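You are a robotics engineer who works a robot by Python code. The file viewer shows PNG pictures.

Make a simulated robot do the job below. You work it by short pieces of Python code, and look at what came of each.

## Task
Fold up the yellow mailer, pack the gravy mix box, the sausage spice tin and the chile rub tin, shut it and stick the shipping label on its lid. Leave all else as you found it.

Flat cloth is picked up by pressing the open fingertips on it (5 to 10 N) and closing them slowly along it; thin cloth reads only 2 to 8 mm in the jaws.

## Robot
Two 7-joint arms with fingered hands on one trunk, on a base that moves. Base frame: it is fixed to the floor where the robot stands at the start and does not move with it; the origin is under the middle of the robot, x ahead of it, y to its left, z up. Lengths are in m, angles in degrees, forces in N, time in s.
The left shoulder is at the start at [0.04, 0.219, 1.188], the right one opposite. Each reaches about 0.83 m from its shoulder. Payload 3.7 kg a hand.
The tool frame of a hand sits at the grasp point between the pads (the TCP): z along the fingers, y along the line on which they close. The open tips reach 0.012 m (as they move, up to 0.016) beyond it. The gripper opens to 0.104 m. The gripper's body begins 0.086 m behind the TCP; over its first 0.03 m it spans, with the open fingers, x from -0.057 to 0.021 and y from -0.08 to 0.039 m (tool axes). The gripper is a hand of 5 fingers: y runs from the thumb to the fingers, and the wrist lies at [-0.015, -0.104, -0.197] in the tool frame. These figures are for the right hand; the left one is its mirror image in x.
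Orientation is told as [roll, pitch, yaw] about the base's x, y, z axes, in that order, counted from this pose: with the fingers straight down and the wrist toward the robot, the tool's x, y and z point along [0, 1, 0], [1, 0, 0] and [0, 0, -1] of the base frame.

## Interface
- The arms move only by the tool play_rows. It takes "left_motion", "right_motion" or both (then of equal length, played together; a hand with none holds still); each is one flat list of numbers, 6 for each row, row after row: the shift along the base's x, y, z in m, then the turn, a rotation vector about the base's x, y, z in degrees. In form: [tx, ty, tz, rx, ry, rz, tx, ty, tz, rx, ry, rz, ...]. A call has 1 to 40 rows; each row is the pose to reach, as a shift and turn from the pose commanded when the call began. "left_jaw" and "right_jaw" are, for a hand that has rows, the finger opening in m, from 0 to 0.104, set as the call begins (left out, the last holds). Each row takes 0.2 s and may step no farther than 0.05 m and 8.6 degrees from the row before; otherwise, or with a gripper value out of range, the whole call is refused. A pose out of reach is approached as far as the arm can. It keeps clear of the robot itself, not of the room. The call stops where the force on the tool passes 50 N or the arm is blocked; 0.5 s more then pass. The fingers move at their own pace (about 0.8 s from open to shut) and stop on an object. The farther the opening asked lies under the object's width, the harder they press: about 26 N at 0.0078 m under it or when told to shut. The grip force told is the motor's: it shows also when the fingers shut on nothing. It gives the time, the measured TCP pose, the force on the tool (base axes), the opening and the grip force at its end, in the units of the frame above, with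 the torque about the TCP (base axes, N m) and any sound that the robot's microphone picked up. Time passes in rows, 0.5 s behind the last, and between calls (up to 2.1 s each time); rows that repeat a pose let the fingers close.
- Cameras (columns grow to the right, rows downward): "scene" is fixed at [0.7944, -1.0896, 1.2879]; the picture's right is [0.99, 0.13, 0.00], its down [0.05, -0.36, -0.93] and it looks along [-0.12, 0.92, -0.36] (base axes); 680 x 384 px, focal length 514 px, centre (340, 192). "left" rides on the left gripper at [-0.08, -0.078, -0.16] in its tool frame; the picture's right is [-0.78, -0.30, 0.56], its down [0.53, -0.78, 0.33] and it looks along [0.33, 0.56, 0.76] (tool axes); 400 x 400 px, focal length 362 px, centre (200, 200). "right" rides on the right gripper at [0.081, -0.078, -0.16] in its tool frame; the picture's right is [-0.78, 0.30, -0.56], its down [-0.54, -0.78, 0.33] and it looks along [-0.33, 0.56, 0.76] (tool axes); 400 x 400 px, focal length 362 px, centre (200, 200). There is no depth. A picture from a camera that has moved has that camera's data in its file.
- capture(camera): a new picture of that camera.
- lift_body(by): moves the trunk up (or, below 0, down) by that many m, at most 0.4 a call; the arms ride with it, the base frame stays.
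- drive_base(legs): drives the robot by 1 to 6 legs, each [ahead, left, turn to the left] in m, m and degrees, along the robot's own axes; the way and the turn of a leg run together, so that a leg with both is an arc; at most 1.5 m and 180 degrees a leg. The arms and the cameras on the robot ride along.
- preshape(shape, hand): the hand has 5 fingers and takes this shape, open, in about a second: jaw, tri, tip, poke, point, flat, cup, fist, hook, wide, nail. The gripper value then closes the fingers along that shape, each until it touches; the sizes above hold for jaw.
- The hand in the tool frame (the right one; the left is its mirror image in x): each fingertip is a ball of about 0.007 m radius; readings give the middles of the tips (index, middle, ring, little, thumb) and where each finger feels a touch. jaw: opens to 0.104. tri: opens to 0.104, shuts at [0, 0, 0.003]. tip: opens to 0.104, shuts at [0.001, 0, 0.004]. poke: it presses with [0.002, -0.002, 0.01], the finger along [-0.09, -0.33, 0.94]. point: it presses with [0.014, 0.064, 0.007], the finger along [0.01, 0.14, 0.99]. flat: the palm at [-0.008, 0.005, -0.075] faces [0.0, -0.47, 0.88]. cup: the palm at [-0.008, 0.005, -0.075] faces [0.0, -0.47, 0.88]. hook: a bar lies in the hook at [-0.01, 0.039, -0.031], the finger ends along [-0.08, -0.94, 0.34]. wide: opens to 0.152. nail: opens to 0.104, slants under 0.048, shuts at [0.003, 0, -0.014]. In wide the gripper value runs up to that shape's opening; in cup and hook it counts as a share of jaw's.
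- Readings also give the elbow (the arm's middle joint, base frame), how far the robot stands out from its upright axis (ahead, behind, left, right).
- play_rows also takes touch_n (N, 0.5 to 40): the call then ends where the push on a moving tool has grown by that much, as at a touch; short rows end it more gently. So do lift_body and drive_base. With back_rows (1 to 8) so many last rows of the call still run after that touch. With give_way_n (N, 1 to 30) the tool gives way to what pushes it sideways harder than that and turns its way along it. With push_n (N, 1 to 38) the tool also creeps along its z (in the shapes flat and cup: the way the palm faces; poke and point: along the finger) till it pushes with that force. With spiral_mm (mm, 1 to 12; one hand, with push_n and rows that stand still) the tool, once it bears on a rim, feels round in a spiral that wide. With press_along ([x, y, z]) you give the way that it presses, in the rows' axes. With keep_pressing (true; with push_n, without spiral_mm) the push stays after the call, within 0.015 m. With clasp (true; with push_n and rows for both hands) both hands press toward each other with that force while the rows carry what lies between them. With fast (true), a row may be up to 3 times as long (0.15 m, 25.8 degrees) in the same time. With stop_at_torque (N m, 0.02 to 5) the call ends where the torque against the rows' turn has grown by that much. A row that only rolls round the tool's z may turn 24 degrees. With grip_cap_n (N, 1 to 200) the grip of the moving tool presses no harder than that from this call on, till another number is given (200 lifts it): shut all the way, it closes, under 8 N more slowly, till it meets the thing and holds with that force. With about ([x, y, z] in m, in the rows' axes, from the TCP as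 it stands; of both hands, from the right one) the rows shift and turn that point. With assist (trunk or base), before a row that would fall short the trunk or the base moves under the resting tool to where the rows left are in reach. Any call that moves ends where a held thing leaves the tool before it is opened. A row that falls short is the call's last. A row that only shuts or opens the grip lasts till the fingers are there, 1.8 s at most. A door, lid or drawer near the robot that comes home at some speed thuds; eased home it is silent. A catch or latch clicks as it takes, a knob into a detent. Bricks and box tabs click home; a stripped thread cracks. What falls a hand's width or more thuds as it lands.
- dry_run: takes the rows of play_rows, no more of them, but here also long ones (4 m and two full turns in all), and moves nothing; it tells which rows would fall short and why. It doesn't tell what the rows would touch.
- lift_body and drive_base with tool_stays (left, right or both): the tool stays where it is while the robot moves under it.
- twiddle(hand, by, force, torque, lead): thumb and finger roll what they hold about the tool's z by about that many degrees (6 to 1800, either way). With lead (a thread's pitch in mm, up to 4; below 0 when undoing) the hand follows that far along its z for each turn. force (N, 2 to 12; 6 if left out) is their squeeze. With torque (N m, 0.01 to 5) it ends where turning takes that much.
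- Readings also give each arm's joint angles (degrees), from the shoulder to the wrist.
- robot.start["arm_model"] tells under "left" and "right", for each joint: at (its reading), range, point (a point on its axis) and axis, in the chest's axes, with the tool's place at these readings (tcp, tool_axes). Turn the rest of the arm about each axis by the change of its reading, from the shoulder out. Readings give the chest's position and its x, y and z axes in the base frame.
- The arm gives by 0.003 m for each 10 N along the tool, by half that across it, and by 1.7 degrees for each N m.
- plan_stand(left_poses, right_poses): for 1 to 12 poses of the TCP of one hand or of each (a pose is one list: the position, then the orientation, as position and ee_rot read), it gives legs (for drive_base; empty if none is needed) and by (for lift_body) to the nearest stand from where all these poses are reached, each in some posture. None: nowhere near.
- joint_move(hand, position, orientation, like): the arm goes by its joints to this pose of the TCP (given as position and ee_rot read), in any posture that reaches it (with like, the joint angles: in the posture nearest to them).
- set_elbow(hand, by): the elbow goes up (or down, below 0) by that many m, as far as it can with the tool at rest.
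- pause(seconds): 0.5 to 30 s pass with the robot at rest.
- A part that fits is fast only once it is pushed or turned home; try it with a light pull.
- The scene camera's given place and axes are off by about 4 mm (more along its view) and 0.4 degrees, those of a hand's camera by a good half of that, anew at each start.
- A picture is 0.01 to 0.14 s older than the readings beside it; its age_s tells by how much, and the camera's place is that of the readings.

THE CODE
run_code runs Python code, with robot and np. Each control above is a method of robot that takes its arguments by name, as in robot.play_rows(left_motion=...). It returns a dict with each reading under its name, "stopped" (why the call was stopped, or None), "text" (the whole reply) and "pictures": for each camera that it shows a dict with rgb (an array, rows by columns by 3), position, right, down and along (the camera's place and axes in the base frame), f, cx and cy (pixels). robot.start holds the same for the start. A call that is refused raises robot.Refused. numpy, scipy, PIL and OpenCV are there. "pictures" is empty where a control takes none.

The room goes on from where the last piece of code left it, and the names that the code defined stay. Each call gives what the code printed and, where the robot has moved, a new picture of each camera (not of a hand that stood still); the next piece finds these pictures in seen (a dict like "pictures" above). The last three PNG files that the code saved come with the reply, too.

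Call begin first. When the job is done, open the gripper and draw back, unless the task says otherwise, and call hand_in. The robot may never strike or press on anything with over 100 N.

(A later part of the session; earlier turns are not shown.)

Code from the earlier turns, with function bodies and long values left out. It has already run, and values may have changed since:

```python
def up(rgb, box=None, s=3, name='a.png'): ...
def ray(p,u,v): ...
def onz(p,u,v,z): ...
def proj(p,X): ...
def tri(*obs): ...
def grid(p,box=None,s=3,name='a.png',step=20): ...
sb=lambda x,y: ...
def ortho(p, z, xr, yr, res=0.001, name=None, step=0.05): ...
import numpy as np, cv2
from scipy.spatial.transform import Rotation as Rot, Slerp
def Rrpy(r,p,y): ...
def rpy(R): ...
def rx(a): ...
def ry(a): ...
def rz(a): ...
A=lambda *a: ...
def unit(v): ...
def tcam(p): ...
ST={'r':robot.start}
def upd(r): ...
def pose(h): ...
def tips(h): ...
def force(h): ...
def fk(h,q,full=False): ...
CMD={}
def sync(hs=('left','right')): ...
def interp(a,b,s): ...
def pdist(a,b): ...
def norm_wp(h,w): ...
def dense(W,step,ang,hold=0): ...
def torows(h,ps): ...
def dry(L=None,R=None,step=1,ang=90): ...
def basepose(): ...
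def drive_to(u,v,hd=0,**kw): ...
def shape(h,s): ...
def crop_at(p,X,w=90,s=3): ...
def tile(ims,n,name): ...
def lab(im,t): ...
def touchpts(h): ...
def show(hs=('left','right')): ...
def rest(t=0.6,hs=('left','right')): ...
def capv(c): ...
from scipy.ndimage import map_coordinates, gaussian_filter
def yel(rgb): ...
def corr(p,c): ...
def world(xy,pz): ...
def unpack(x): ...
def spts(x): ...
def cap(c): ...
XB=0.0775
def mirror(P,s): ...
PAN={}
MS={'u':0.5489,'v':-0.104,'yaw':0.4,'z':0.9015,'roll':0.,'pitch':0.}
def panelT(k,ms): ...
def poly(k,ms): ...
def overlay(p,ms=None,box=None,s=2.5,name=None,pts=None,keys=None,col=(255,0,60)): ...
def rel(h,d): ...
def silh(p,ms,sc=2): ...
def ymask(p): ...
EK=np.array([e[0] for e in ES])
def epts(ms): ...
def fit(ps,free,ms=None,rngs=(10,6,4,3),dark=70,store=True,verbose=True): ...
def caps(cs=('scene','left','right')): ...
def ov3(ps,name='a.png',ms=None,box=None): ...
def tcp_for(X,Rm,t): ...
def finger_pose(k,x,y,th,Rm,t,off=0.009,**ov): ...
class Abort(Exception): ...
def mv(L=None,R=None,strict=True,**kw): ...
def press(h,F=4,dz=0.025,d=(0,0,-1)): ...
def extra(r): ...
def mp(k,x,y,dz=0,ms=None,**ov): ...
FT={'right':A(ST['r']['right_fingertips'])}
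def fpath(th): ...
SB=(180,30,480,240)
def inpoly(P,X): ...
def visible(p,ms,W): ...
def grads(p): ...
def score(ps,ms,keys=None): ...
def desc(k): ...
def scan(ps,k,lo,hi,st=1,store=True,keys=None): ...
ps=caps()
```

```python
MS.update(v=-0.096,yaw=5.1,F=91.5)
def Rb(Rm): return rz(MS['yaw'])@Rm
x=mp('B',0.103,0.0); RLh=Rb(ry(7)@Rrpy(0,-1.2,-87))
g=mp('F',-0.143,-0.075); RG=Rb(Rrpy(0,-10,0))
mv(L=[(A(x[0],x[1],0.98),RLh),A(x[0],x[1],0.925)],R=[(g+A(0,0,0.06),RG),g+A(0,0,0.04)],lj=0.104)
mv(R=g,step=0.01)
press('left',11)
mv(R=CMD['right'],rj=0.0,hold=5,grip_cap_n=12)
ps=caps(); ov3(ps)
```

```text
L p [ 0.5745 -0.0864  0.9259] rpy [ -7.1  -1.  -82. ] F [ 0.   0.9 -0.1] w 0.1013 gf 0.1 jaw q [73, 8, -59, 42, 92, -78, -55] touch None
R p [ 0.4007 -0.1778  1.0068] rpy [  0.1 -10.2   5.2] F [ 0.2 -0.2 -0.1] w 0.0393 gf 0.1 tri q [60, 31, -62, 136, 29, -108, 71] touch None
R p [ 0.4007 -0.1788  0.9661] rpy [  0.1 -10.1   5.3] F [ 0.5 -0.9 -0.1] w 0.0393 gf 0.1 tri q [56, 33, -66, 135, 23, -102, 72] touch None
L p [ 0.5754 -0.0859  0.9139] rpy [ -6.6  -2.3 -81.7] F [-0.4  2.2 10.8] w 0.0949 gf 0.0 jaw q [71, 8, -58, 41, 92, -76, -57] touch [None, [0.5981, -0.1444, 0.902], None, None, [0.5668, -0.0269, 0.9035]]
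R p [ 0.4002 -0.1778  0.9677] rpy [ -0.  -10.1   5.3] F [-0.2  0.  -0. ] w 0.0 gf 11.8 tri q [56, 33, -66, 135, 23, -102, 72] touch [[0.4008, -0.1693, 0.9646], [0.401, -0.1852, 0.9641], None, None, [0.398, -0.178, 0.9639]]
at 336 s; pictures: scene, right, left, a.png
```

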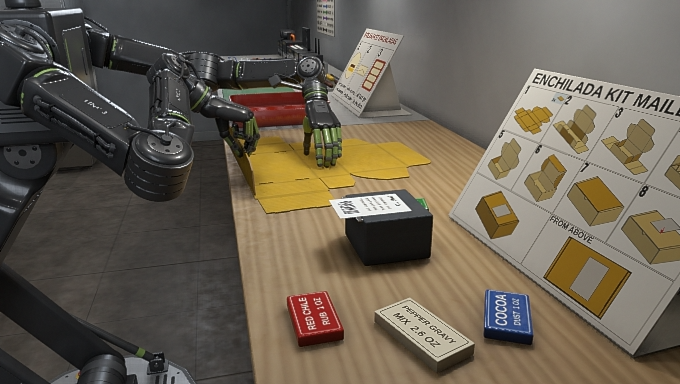

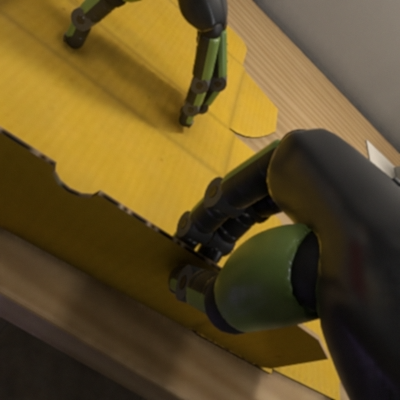

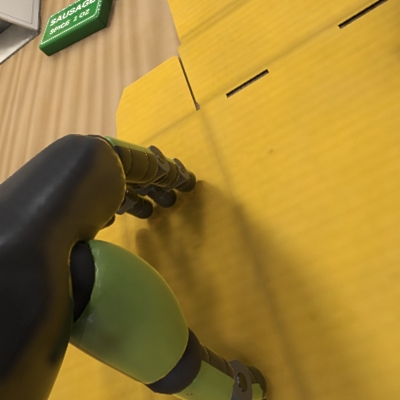

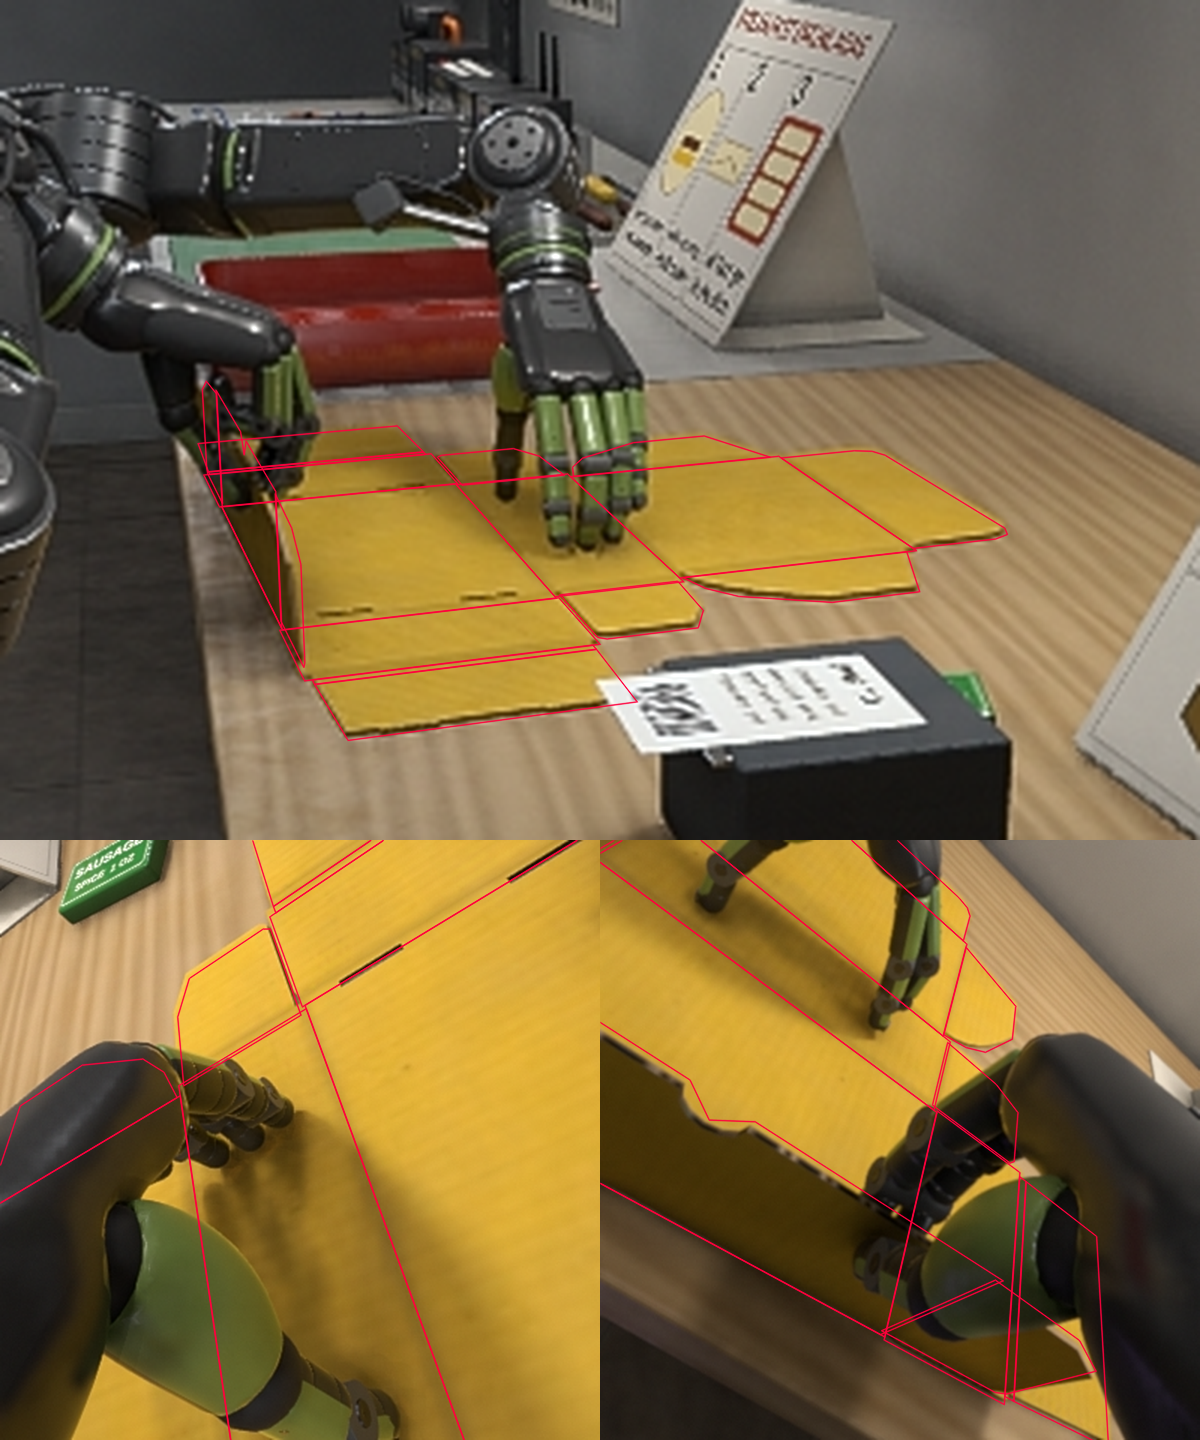

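```python
def rot_about(ps_,c,ax,deg,frac=1.0):
    Rk=Rot.from_rotvec(unit(ax)*np.radians(deg)).as_matrix(); Rf=Rot.from_rotvec(unit(ax)*np.radians(deg*frac)).as_matrix()
    return (c+Rk@(ps_[0]-c),Rf@ps_[1])
P0=CMD['right']; c=mp('base',XB,0); ax=rz(MS['yaw'])@A(0,1,0)
prev=0
for th in (10,18,25,31):
    mv(R=[rot_about(P0,c,ax,t,0.6) for t in np.linspace(prev,th,4)[1:]],step=0.01,hold=3); show('left'); prev=th
    if np.linalg.norm(force('right'))>8: break
ps=caps(); up(ps[0]['rgb'],SB,4,'a.png')
```

```text
R p [ 0.4145 -0.1773  0.9912] rpy [ 0.  -4.2  5.4] F [-0.6 -1.3 -1.3] w 0.0 gf 12.8 tri q [60, 30, -60, 129, 35, -105, 68] touch [[0.4145, -0.168, 0.9895], [0.4156, -0.1841, 0.9878], None, None, [0.4115, -0.176, 0.9868]]
L p [ 0.5755 -0.0864  0.914 ] rpy [ -6.6  -1.9 -81.9] F [-1.3  2.2 12.2] w 0.0909 gf 0.1 jaw q [71, 8, -58, 40, 92, -76, -57] touch [None, [0.5974, -0.1452, 0.903], None, None, [0.5714, -0.0255, 0.9036]]
R p [ 0.4281 -0.176   1.0101] rpy [0.2 0.7 5.5] F [-0.9 -1.4 -1.6] w 0.0 gf 11.7 tri q [67, 30, -60, 123, 44, -105, 67] touch [[0.4273, -0.1685, 1.0085], [0.4291, -0.1825, 1.0071], None, None, [0.425, -0.1757, 1.0064]]
L p [ 0.5754 -0.0861  0.9144] rpy [ -6.6  -2.  -81.9] F [-1.1  2.8 12.3] w 0.0931 gf 0.1 jaw q [72, 8, -58, 40, 92, -77, -57] touch [None, [0.5971, -0.1457, 0.9034], None, None, [0.5699, -0.0258, 0.9022]]
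R p [ 0.4418 -0.1745  1.025 ] rpy [0.  5.  5.4] F [-1.4 -1.8 -1.8] w 0.0 gf 11.5 tri q [72, 29, -61, 116, 52, -104, 66] touch [[0.4412, -0.1655, 1.0224], [0.4428, -0.1821, 1.0222], None, None, [0.4381, -0.1737, 1.0202]]
L p [ 0.5755 -0.0861  0.9142] rpy [ -6.6  -2.  -81.9] F [-0.9  2.7 12.6] w 0.093 gf 0.0 jaw q [72, 8, -58, 41, 92, -77, -57] touch [None, [0.5978, -0.1456, 0.9039], None, None, [0.5695, -0.0267, 0.902]]
R p [ 0.4561 -0.1739  1.035 ] rpy [-0.1  8.5  5.5] F [-1.5 -3.3 -1.5] w 0.0 gf 11.5 tri q [78, 28, -64, 109, 58, -102, 64] touch [[0.456, -0.1651, 1.0334], [0.4577, -0.1794, 1.0316], None, None, [0.452, -0.1727, 1.0307]]
L p [ 0.5757 -0.0862  0.9142] rpy [ -6.6  -2.  -81.9] F [-0.7  2.4 12.1] w 0.0932 gf 0.2 jaw q [72, 8, -58, 41, 92, -77, -57] touch [None, [0.5986, -0.1469, 0.9037], None, None, [0.5706, -0.027, 0.9033]]
at 345 s; pictures: scene, right, a.png
```

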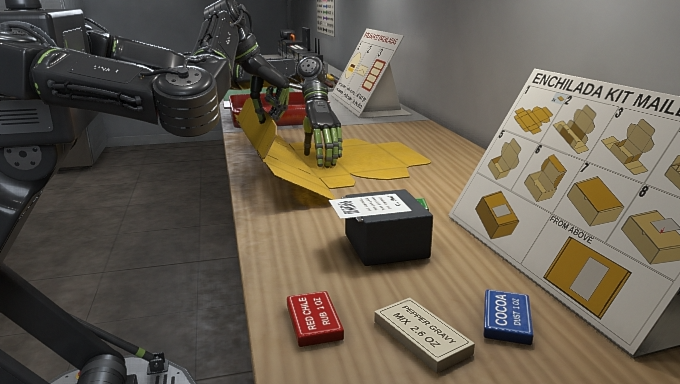

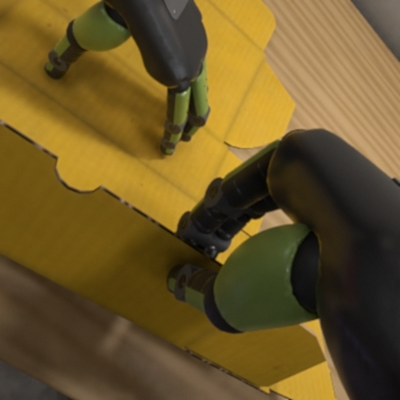

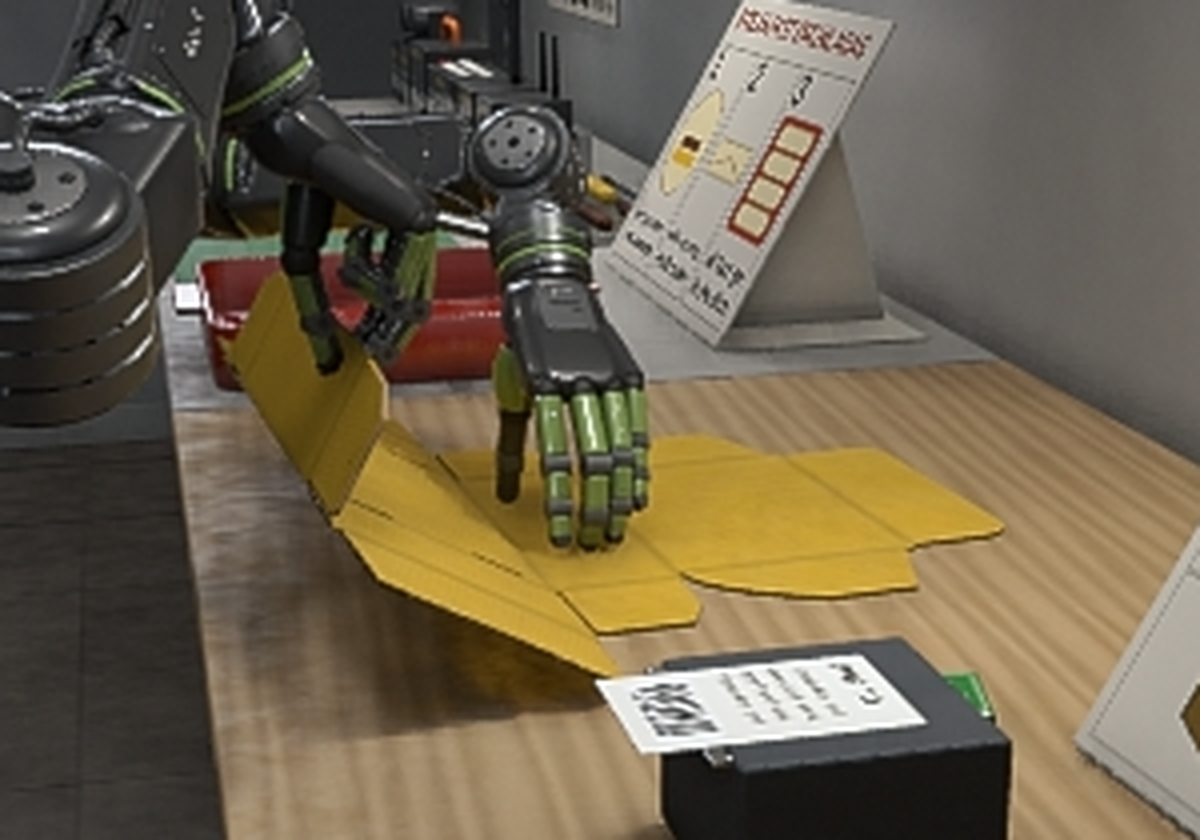

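```python
mv(R=[rot_about(P0,c,ax,t,0.6) for t in (27,23,19,16)],step=0.01,hold=2)
sync('left'); mv(L=[rel('left',(0,0,0.02)),rel('left',(-0.0,0.08,0.13))])
mv(R=[rot_about(P0,c,ax,t,0.6) for t in (12,8,4,0)],step=0.01,hold=2)
ps=caps(); scan(ps,'B',0,30); fit(ps,['u','v','yaw','B'],dark=60,rngs=(5,4,3)); ov3(ps)
```

```text
R p [ 0.4256 -0.1759  1.0065] rpy [ 0.  -0.6  5.4] F [-0.6 -2.2 -0.4] w 0.0 gf 12.3 tri q [72, 32, -67, 124, 46, -101, 73] touch [[0.4256, -0.1663, 1.0045], [0.4277, -0.1821, 1.0033], None, None, [0.4222, -0.1746, 1.0028]]
L p [ 0.5753 -0.0045  1.0372] rpy [ -7.   -1.1 -81.8] F [-0.   0.2 -0.1] w 0.096 gf 0.1 jaw q [81, 18, -55, 48, 96, -90, -51] touch None
R p [ 0.4006 -0.1783  0.9675] rpy [  0.  -10.    5.6] F [ 0.2  0.4 -0.1] w 0.0 gf 12.0 tri q [65, 36, -75, 135, 27, -99, 79] touch [[0.4019, -0.169, 0.9646], [0.4028, -0.1873, 0.9644], None, None, [0.3991, -0.1769, 0.9644]]
scan B [(9.0, 39.7), (6.0, 37.9), (19.0, 35.7), (24.0, 35.6)] med 34.8
fit {'u': 0.4805, 'v': -0.1033, 'yaw': -0.0, 'B': 8.5} n [192, 43, 32] med 0.29
at 353 s; pictures: scene, right, left, a.png
```

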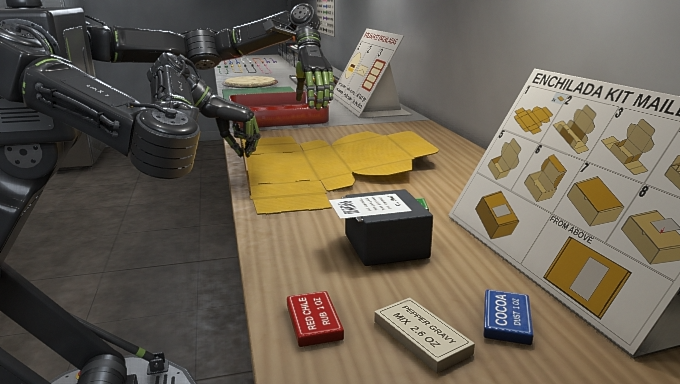

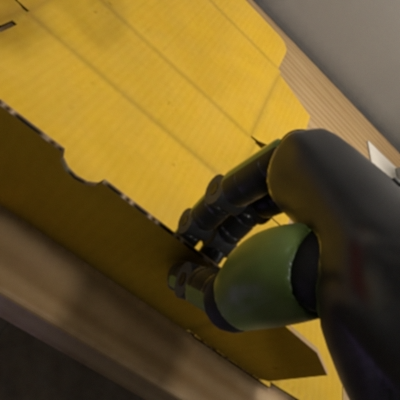

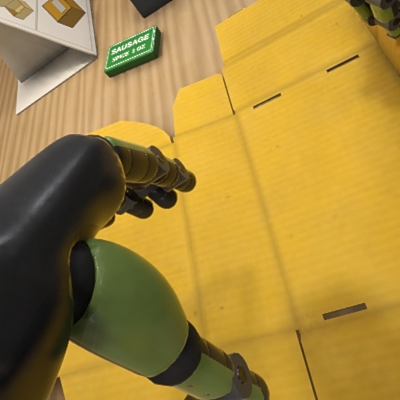

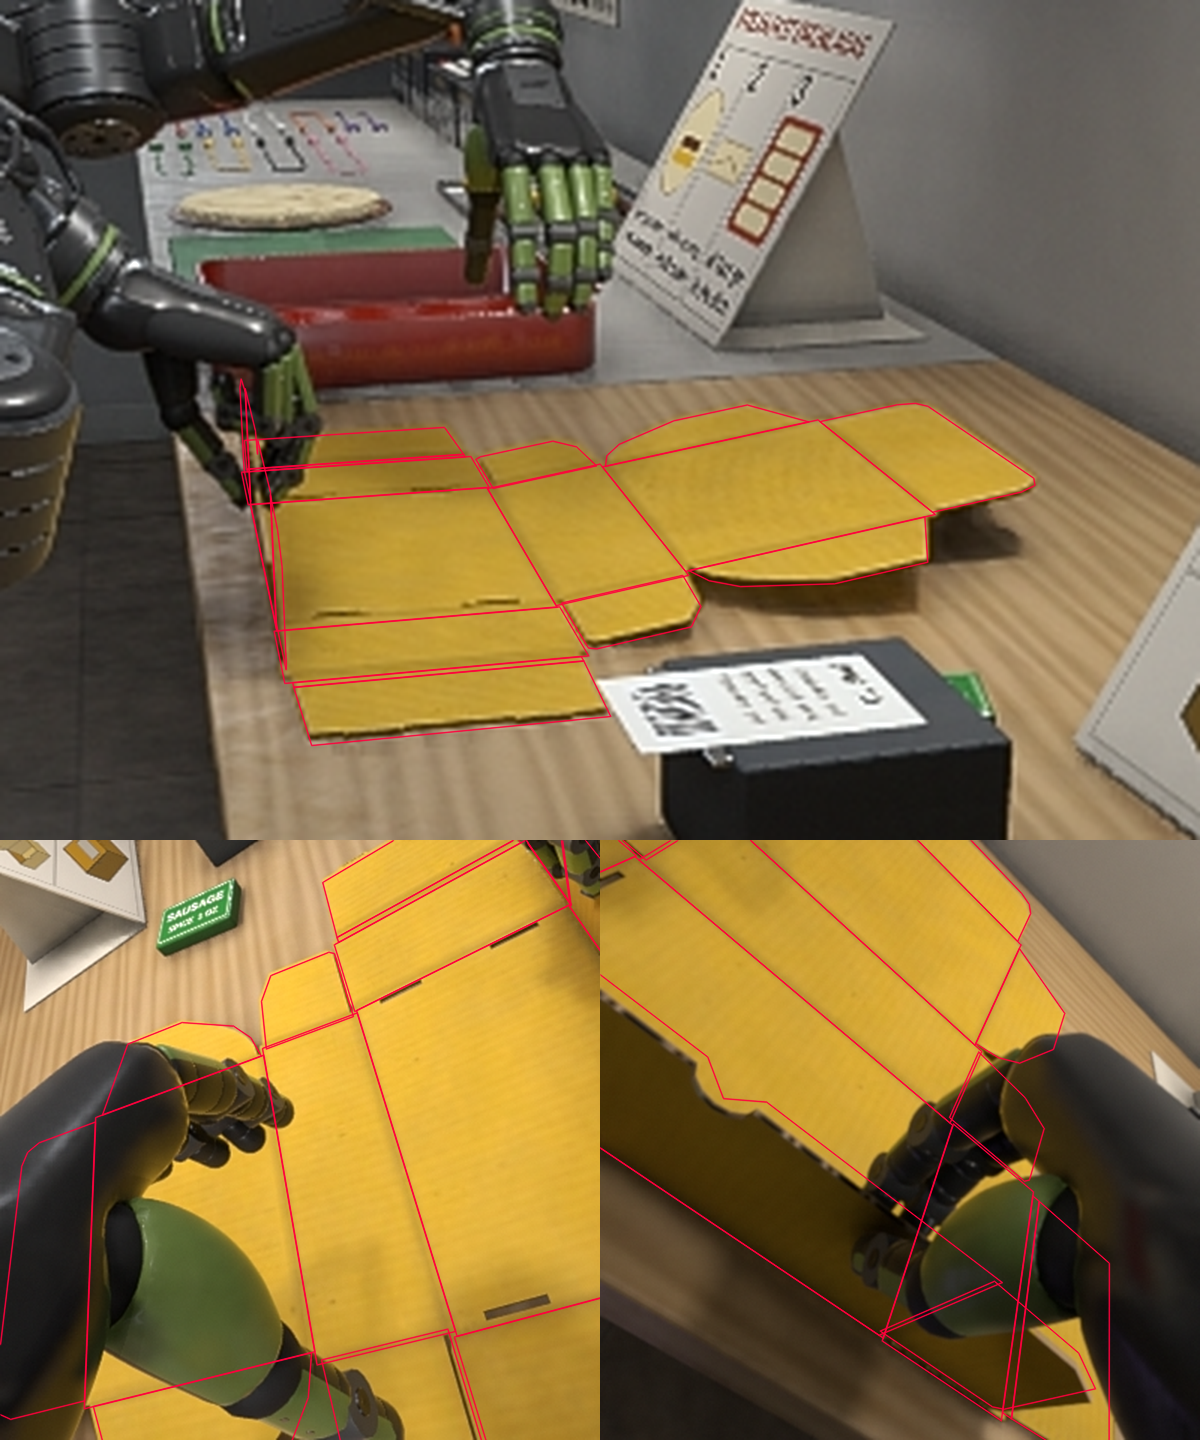

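```python
mv(R=(rel('right',(-0.028,0,0)),rz(-3)@CMD['right'][1]),step=0.008,hold=1)
mv(R=CMD['right'],rj=0.035,hold=4,quiet=True)
sync(); mv(R=[rel('right',(0,0,0.04)),(A(0.42,-0.24,1.08),Rrpy(0,0,10))],L=(A(0.46,0.14,1.06),Rrpy(0,-10,-80)))
shape('right','hook'); shape('left','flat'); upd(robot.pause(seconds=1)); sync()
print(ST['r']['right_fingertips'],ST['r']['right_gripper_width']); print(ST['r']['left_fingertips'])
MS['u']-=0.028
ps=caps(); fit(ps,['u','v','yaw','B'],dark=60); scan(ps,'F',80,100); ov3(ps)
```

```text
R p [ 0.3734 -0.177   0.9677] rpy [  0.  -10.3   2.2] F [-0.7  0.9  0.9] w 0.0 gf 11.8 tri q [65, 33, -77, 140, 25, -107, 85] touch [[0.376, -0.1666, 0.9654], [0.3742, -0.1863, 0.9638], None, None, [0.372, -0.1782, 0.9645]]
L p [0.4598 0.1386 1.0618] rpy [  0.   -9.7 -79.9] F [-0.6  0.8  0. ] w 0.096 gf 0.0 jaw q [63, 55, -41, 91, 110, -85, -48] touch None
R p [ 0.4204 -0.2413  1.0795] rpy [-0.   0.2 10.2] F [-0.5 -0.4 -0.4] w 0.0361 gf 0.1 tri q [82, 46, -62, 126, 65, -95, 62] touch None
right hook []
left flat []
[[0.0078, 0.0332, -0.0172], [-0.0092, 0.0366, -0.0102], [-0.0297, 0.0307, -0.0153], [-0.0458, 0.0206, -0.0296], [0.0496, 0.0491, -0.0421]] 0.0399
[[-0.0108, 0.0934, -0.0208], [0.0109, 0.1059, -0.0191], [0.0315, 0.0983, -0.0243], [0.0551, 0.0748, -0.0362], [-0.0409, 0.056, -0.0472]]
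fit {'u': 0.4591, 'v': -0.1097, 'yaw': -4.1, 'B': 0.1} n [221, 48, 59] med 0.47
scan F [(99.0, 32.4), (85.0, 30.9), (81.0, 29.8), (89.0, 28.9)] med 28.8
at 366 s; pictures: scene, right, left, a.png
```

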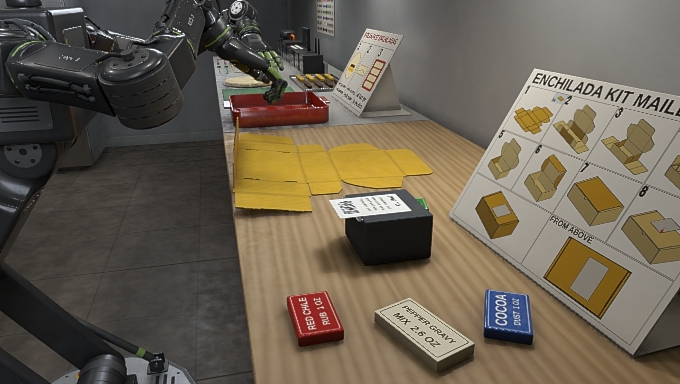

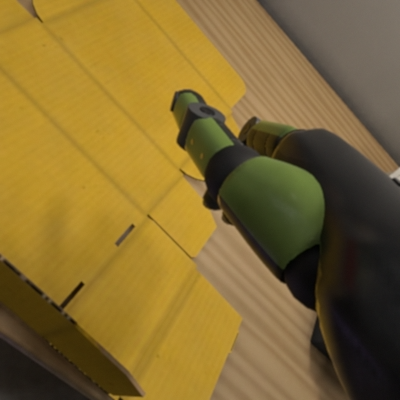

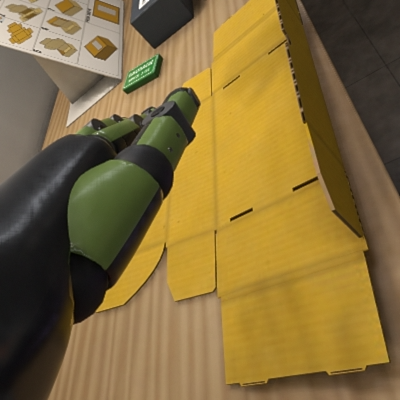

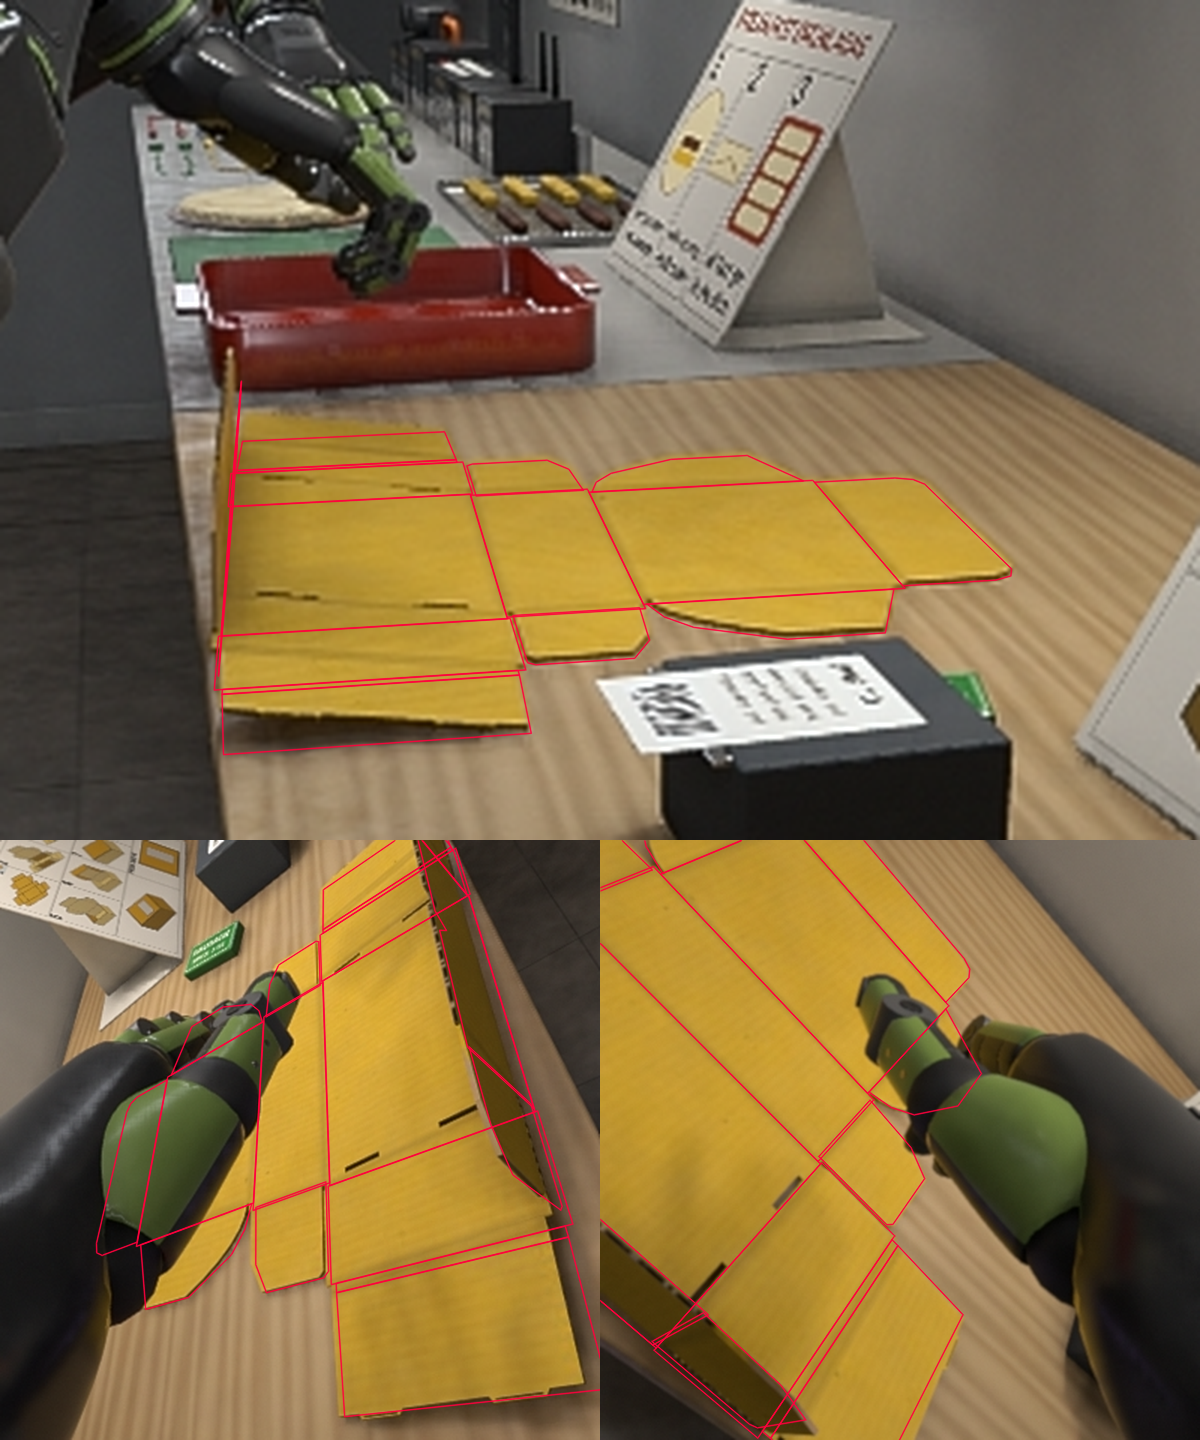

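```python
MS.update(B=8.5,F=91)
drive_to(0.06,-0.11,8)
FT['left']=A(ST['r']['left_fingertips'])
HK=A(-0.0092,0.0366,-0.0102)
RLf=Rb(Rrpy(0,-14,-90)); X=mp('base',-0.014,0.055,0.0085); pl=tcp_for(X,RLf,FT['left'][1]); print(pl)
dry(L=[(pl+A(0,0,0.06),RLf),pl])
def bpath(th,r=0.285,off=0.009,lid=0,tuck=0):
    pit=np.interp(th,[10,50,90,135],[5,-5,-25,-35])
    X=mp('tuck',XB+r,-0.02,-off,B=th,lid=lid,tuck=tuck); Rm=Rb(Rrpy(0,pit,0)); return (tcp_for(X,Rm,HK),Rm)
pa=bpath(6,0.32,0.012); print(pa[0])
dry(R=[(pa[0]+A(0,0,0.05),pa[1]),pa]+[bpath(t) for t in(8,30,60,90,110,130)])
```

```text
base (array([ 0.0601, -0.1079,  0.    ]), 8.0) None []
[0.4452 0.0448 0.8658]
every row is in reach
left fingertips at the last pose, as now bent (base frame): [[0.412, 0.116, 0.909], [0.437, 0.111, 0.911], [0.455, 0.126, 0.913], [0.469, 0.156, 0.919], [0.371, 0.149, 0.925]]
[ 0.817  -0.1463  0.916 ]
right hand would fall short: row 1, 2, 8 (row 1: the arm is stretched; short by 0.008 m and 1.0 degrees; the last pose is in reach with the trunk moved by -0.35 m; with assist the robot looks for a place from which the rows are in reach)
right fingertips at the last pose, as now bent (base frame): [[0.369, 0.029, 1.13], [0.382, 0.013, 1.126], [0.38, -0.007, 1.127], [0.369, -0.028, 1.134], [0.357, 0.068, 1.159]]
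at 368 s; pictures: scene, right, left
```

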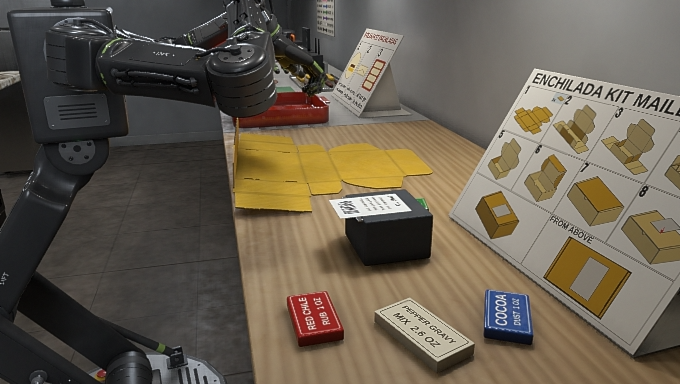

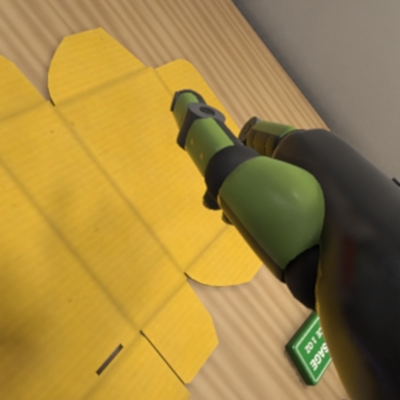

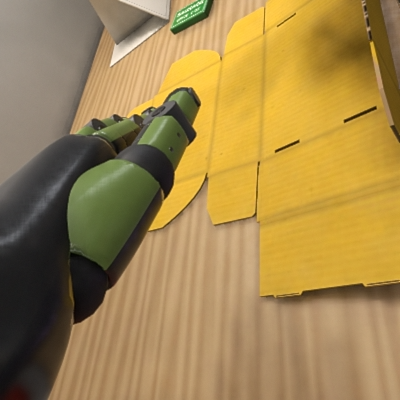

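```python
drive_to(0.08,-0.10,8)
mv(L=[(pl+A(0,0,0.10),RLf),pl+A(0,0,0.04)]); mv(L=pl+A(0,0,0.012),step=0.008)
press('left',9)
ps=caps(); fit(ps,['u','v','yaw','B'],dark=60); 
def bpath(th,r=0.283,off=0.009,lid=0,tuck=0):
    pit=np.interp(th,[10,50,90,135],[0,-8,-22,-30])
    X=mp('tuck',XB+r,-0.02,-off,B=th,lid=lid,tuck=tuck); Rm=Rb(Rrpy(0,pit,0)); return (tcp_for(X,Rm,HK),Rm)
pa=bpath(MS['B']-1,0.322,0.012); print(pa[0])
mv(R=[(pa[0]+A(-0.1,0,0.12),pa[1]),(pa[0]+A(0,0,0.06),pa[1])]); sync('right'); mv(R=pa,step=0.015); print(tips('right'))
ps=caps(); ov3(ps)
```

```text
base (array([ 0.081 , -0.0964,  0.    ]), 8.099999999999998) None []
L p [0.4466 0.0447 0.9044] rpy [  0.  -13.8 -94. ] F [ 0.1  0.2 -0.6] w 0.0001 gf 0.1 flat q [44, 44, -50, 105, 103, -72, -59] touch None
L p [0.4443 0.0453 0.8783] rpy [  0.  -13.8 -94. ] F [-0.3  0.1  0.3] w 0.0001 gf 0.1 flat q [41, 44, -51, 103, 101, -70, -62] touch None
L p [0.4439 0.0427 0.8588] rpy [  0.4 -15.5 -94.2] F [-1.   1.1  8.6] w 0.0001 gf 0.0 flat q [38, 43, -51, 101, 102, -69, -66] touch [None, [0.4474, -0.0561, 0.9027], [0.4697, -0.0468, 0.9024], None, None]
fit {'u': 0.4602, 'v': -0.1111, 'yaw': -4.2, 'B': 7.2} n [141, 92, 72] med 0.39
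[ 0.8208 -0.1486  0.9141]
R p [ 0.8217 -0.1489  0.9714] rpy [ 0.1 -0.1 -4. ] F [-0.4 -0.2 -0.3] w 0.0399 gf 0.0 hook q [81, 12, -70, 43, 45, -67, 44] touch None
R p [ 0.8182 -0.1476  0.9165] rpy [ 0.1 -0.4 -4.5] F [-0.4 -0.  -0.2] w 0.0399 gf 0.0 hook q [76, 11, -70, 41, 42, -62, 46] touch None
[[ 0.8518 -0.1424  0.9339]
 [ 0.8539 -0.1596  0.9269]
 [ 0.8464 -0.1796  0.932 ]
 [ 0.835  -0.1949  0.9462]
 [ 0.8708 -0.102   0.959 ]]
at 384 s; pictures: scene, right, left, a.png
```

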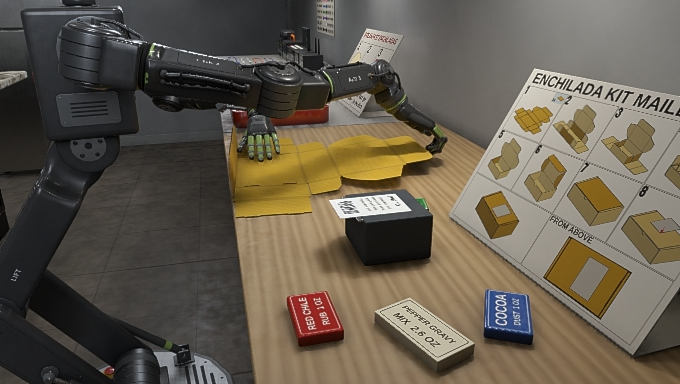

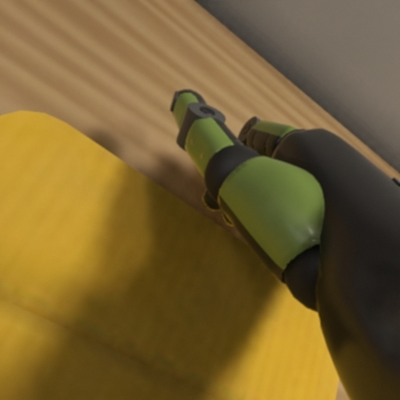

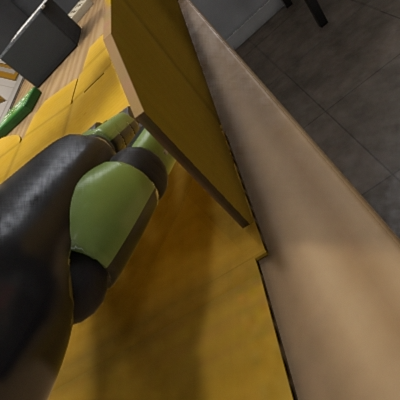

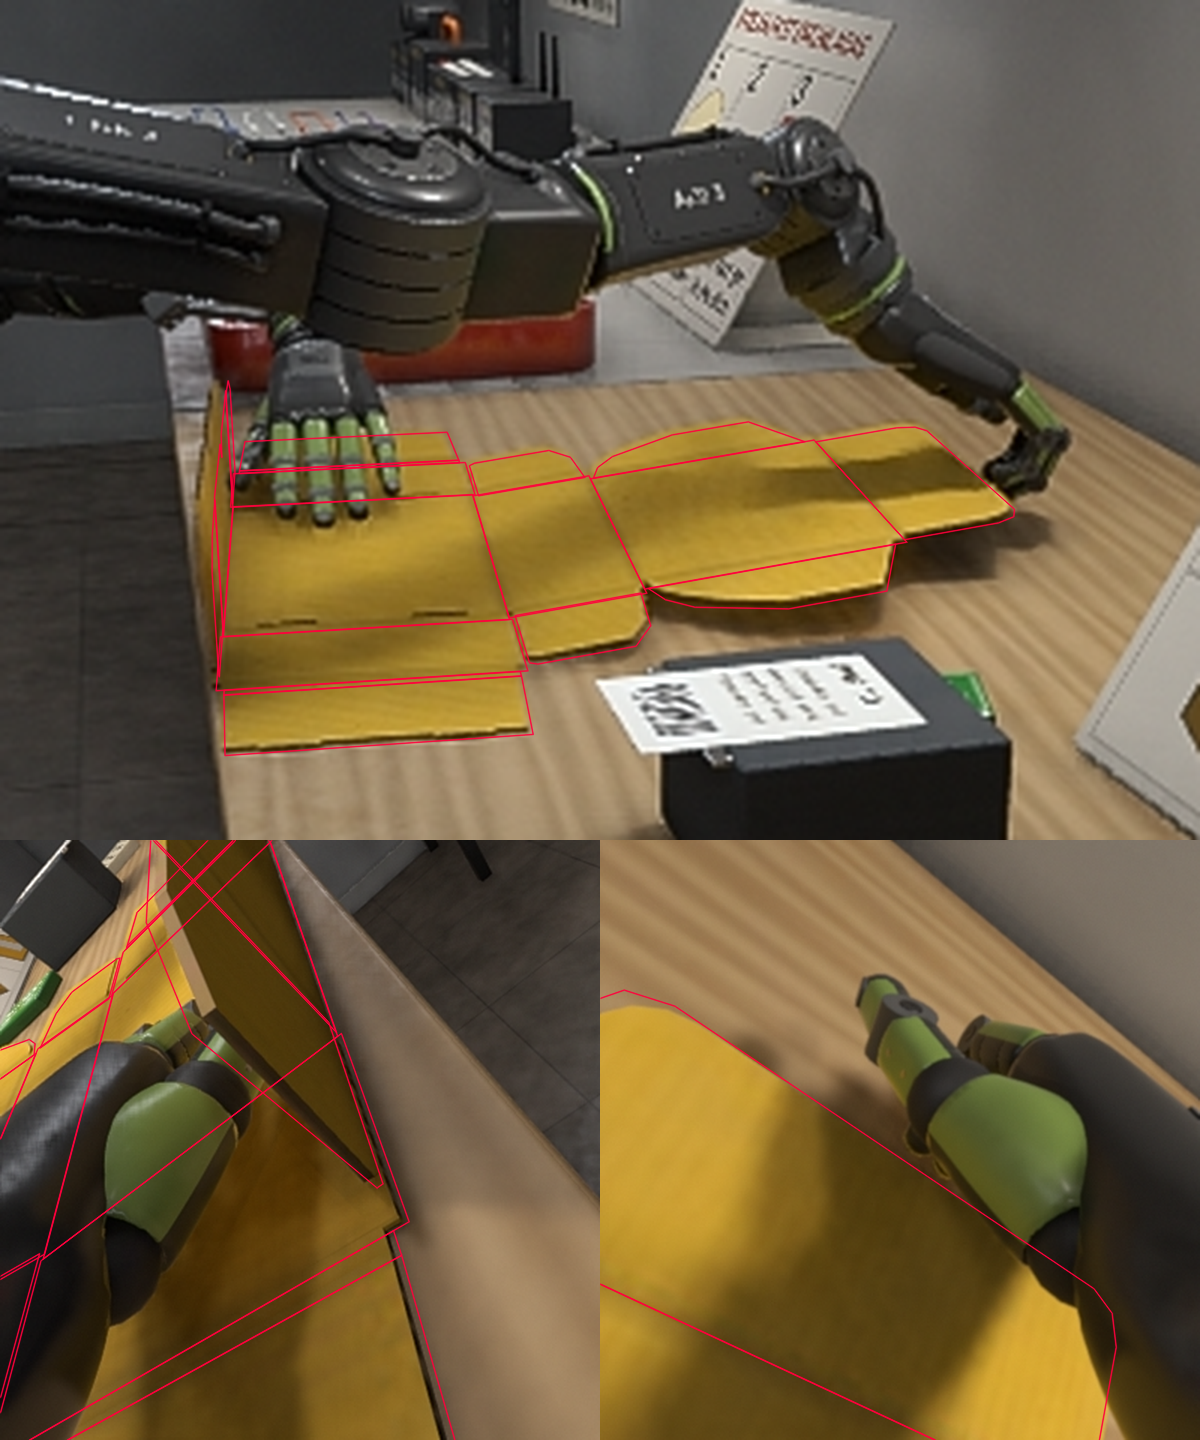

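```python
mv(R=[rel('right',(0,0,-0.008)),rel('right',(-0.034,0,-0.009))],step=0.008); print(tips('right'))
def bpath(th,r=0.287,off=0.013,lid=0,tuck=0):
    pit=np.interp(th,[10,50,90,135],[0,-8,-22,-30])
    X=mp('tuck',XB+r,-0.02,-off,B=th,lid=lid,tuck=tuck); Rm=Rb(Rrpy(0,pit,0)); return (tcp_for(X,Rm,HK),Rm)
for a,b in ((8,20),(20,40),(40,62)):
    mv(R=[bpath(t) for t in np.linspace(a,b,5)[1:]],step=0.015,hold=2); show('left')
ps=caps(); MS['B']=55; scan(ps[:1],'B',35,70,keys=['B','eBR','eBL']); scan(ps[:1],'lid',-5,25); ov3(ps,box=(180,0,480,240))
```

```text
R p [ 0.7871 -0.1518  0.9104] rpy [ 0.  -0.2 -4. ] F [ 9.7 -3.3  1.1] w 0.04 gf 0.0 hook q [74, 19, -74, 57, 42, -67, 54] touch [None, None, None, [0.8029, -0.2003, 0.9404], None]
[[ 0.8207 -0.1464  0.9277]
 [ 0.8229 -0.1636  0.9207]
 [ 0.8156 -0.1836  0.9258]
 [ 0.8064 -0.2001  0.9407]
 [ 0.8394 -0.1058  0.9527]]
R p [ 0.7722 -0.1453  0.9803] rpy [-0.  -2.  -4.1] F [ 4.  -1.9  1.4] w 0.0396 gf 0.1 hook q [79, 22, -73, 67, 43, -75, 57] touch [None, None, None, [0.7842, -0.1921, 1.0104], None]
L p [0.4426 0.0425 0.8598] rpy [  0.8 -15.9 -95.1] F [-4.9  0.8  9.9] w 0.0001 gf 0.0 flat q [38, 43, -51, 101, 102, -69, -67] touch [None, [0.4459, -0.055, 0.9022], None, None, None]
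R p [ 0.7263 -0.1422  1.0652] rpy [-0.3 -6.2 -4.4] F [ 0.3 -0.4  0. ] w 0.0399 gf 0.0 hook q [84, 26, -70, 84, 43, -88, 62] touch None
L p [0.4434 0.0425 0.86  ] rpy [  0.6 -15.9 -94.8] F [-2.8 -0.1 10.1] w 0.0001 gf 0.1 flat q [38, 43, -51, 101, 102, -69, -67] touch [None, [0.4453, -0.0548, 0.9035], None, None, None]
R p [ 0.6472 -0.135   1.134 ] rpy [ -0.  -12.2  -4.5] F [-0.6 -0.   0.5] w 0.0399 gf 0.1 hook q [89, 29, -67, 104, 44, -103, 72] touch None
L p [0.4434 0.0434 0.8593] rpy [  0.7 -15.6 -94.7] F [-2.3 -0.6  9.8] w 0.0001 gf 0.0 flat q [38, 43, -51, 101, 102, -69, -67] touch [None, [0.4462, -0.0534, 0.9034], None, None, None]
scan B [(62.0, 4.2), (69.0, 3.6), (35.0, 3.1)] med 3.3
scan lid [(24.0, 15.1), (18.0, 14.3), (13.0, 13.5), (8.0, 13.1)] med 12.9
at 392 s; pictures: scene, right, a.png
```

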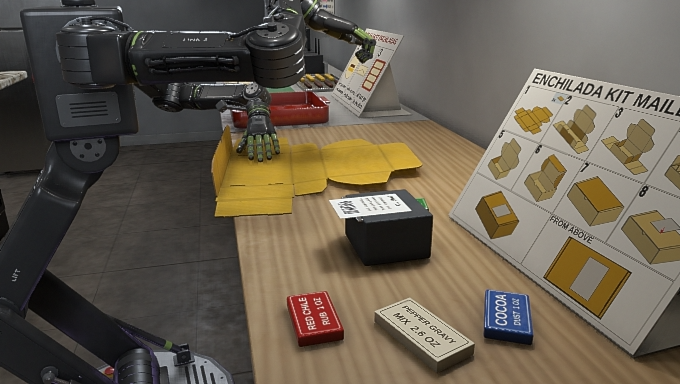

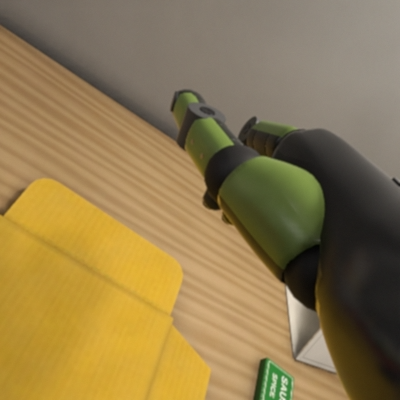

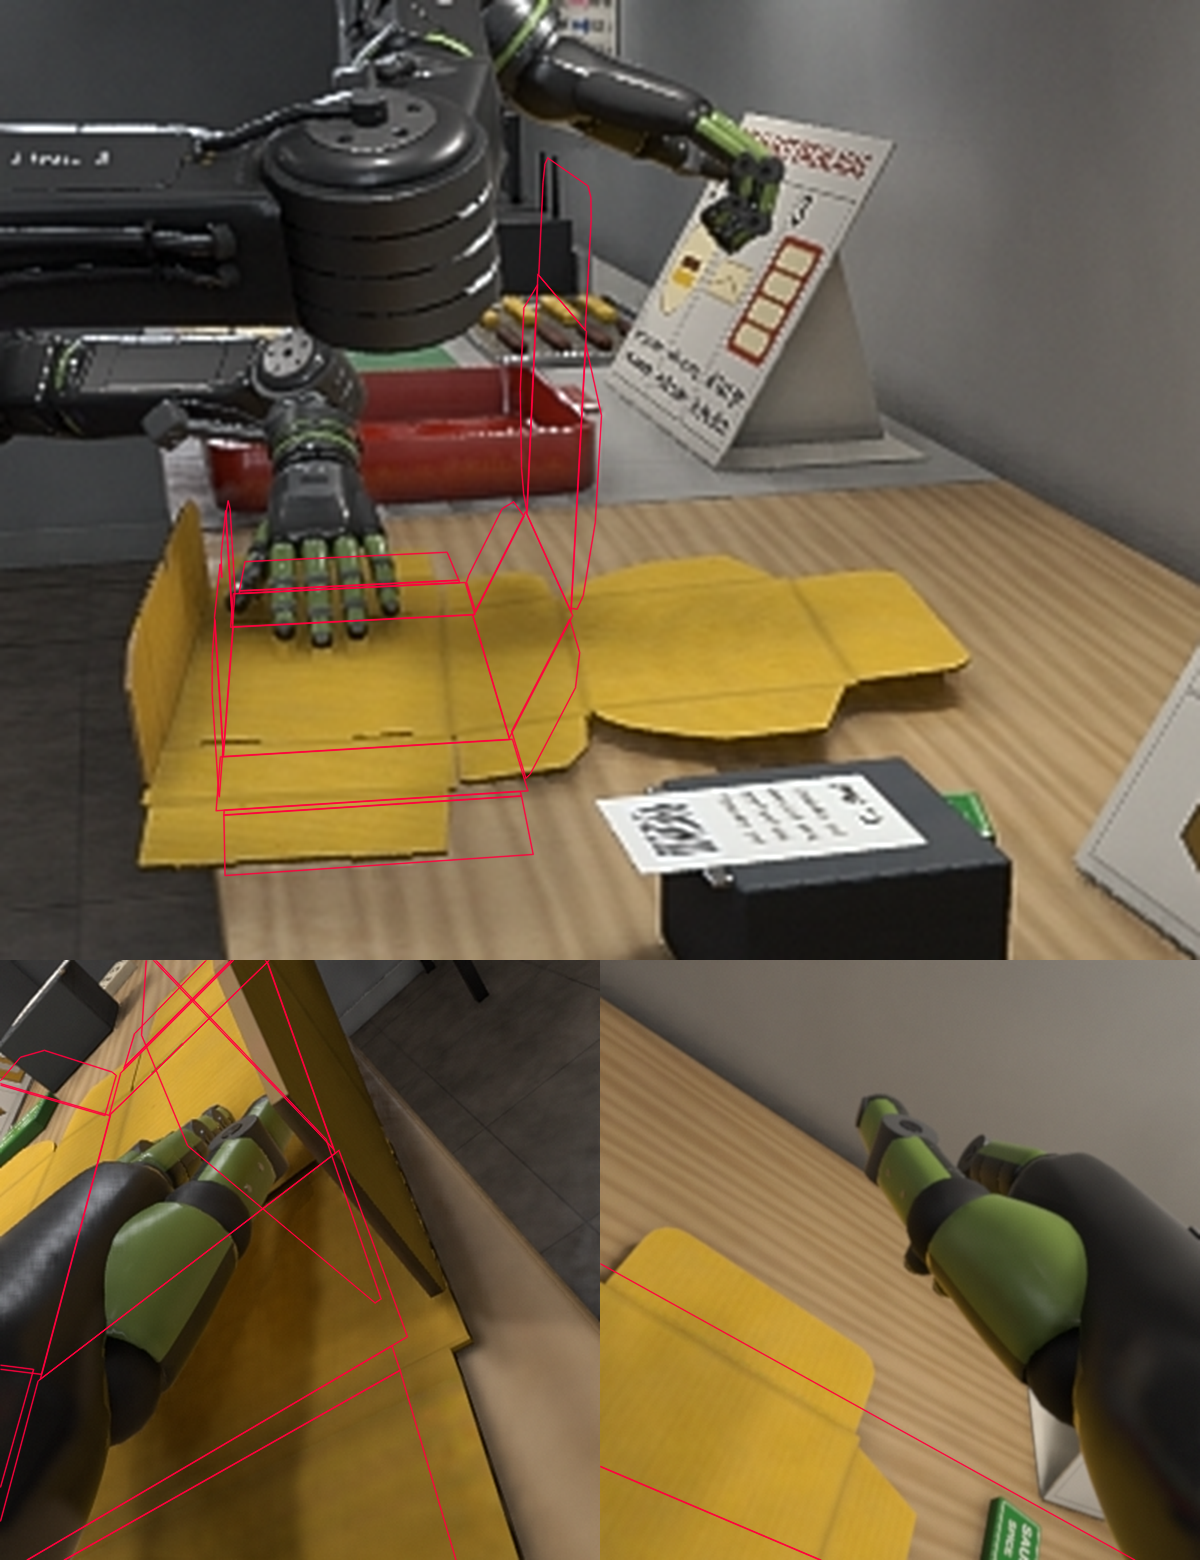

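```python
MS.update(B=8,lid=0,u=0.425,yaw=-9,v=-0.105)
fit(ps,['u','v','yaw','B'],dark=60,rngs=(14,10,6,4,3)); ov3(ps)
```

```text
fit {'u': 0.4381, 'v': -0.1041, 'yaw': -7.2, 'B': 4.2} n [123, 65, 50] med 0.56
at 392 s; pictures: a.png
```

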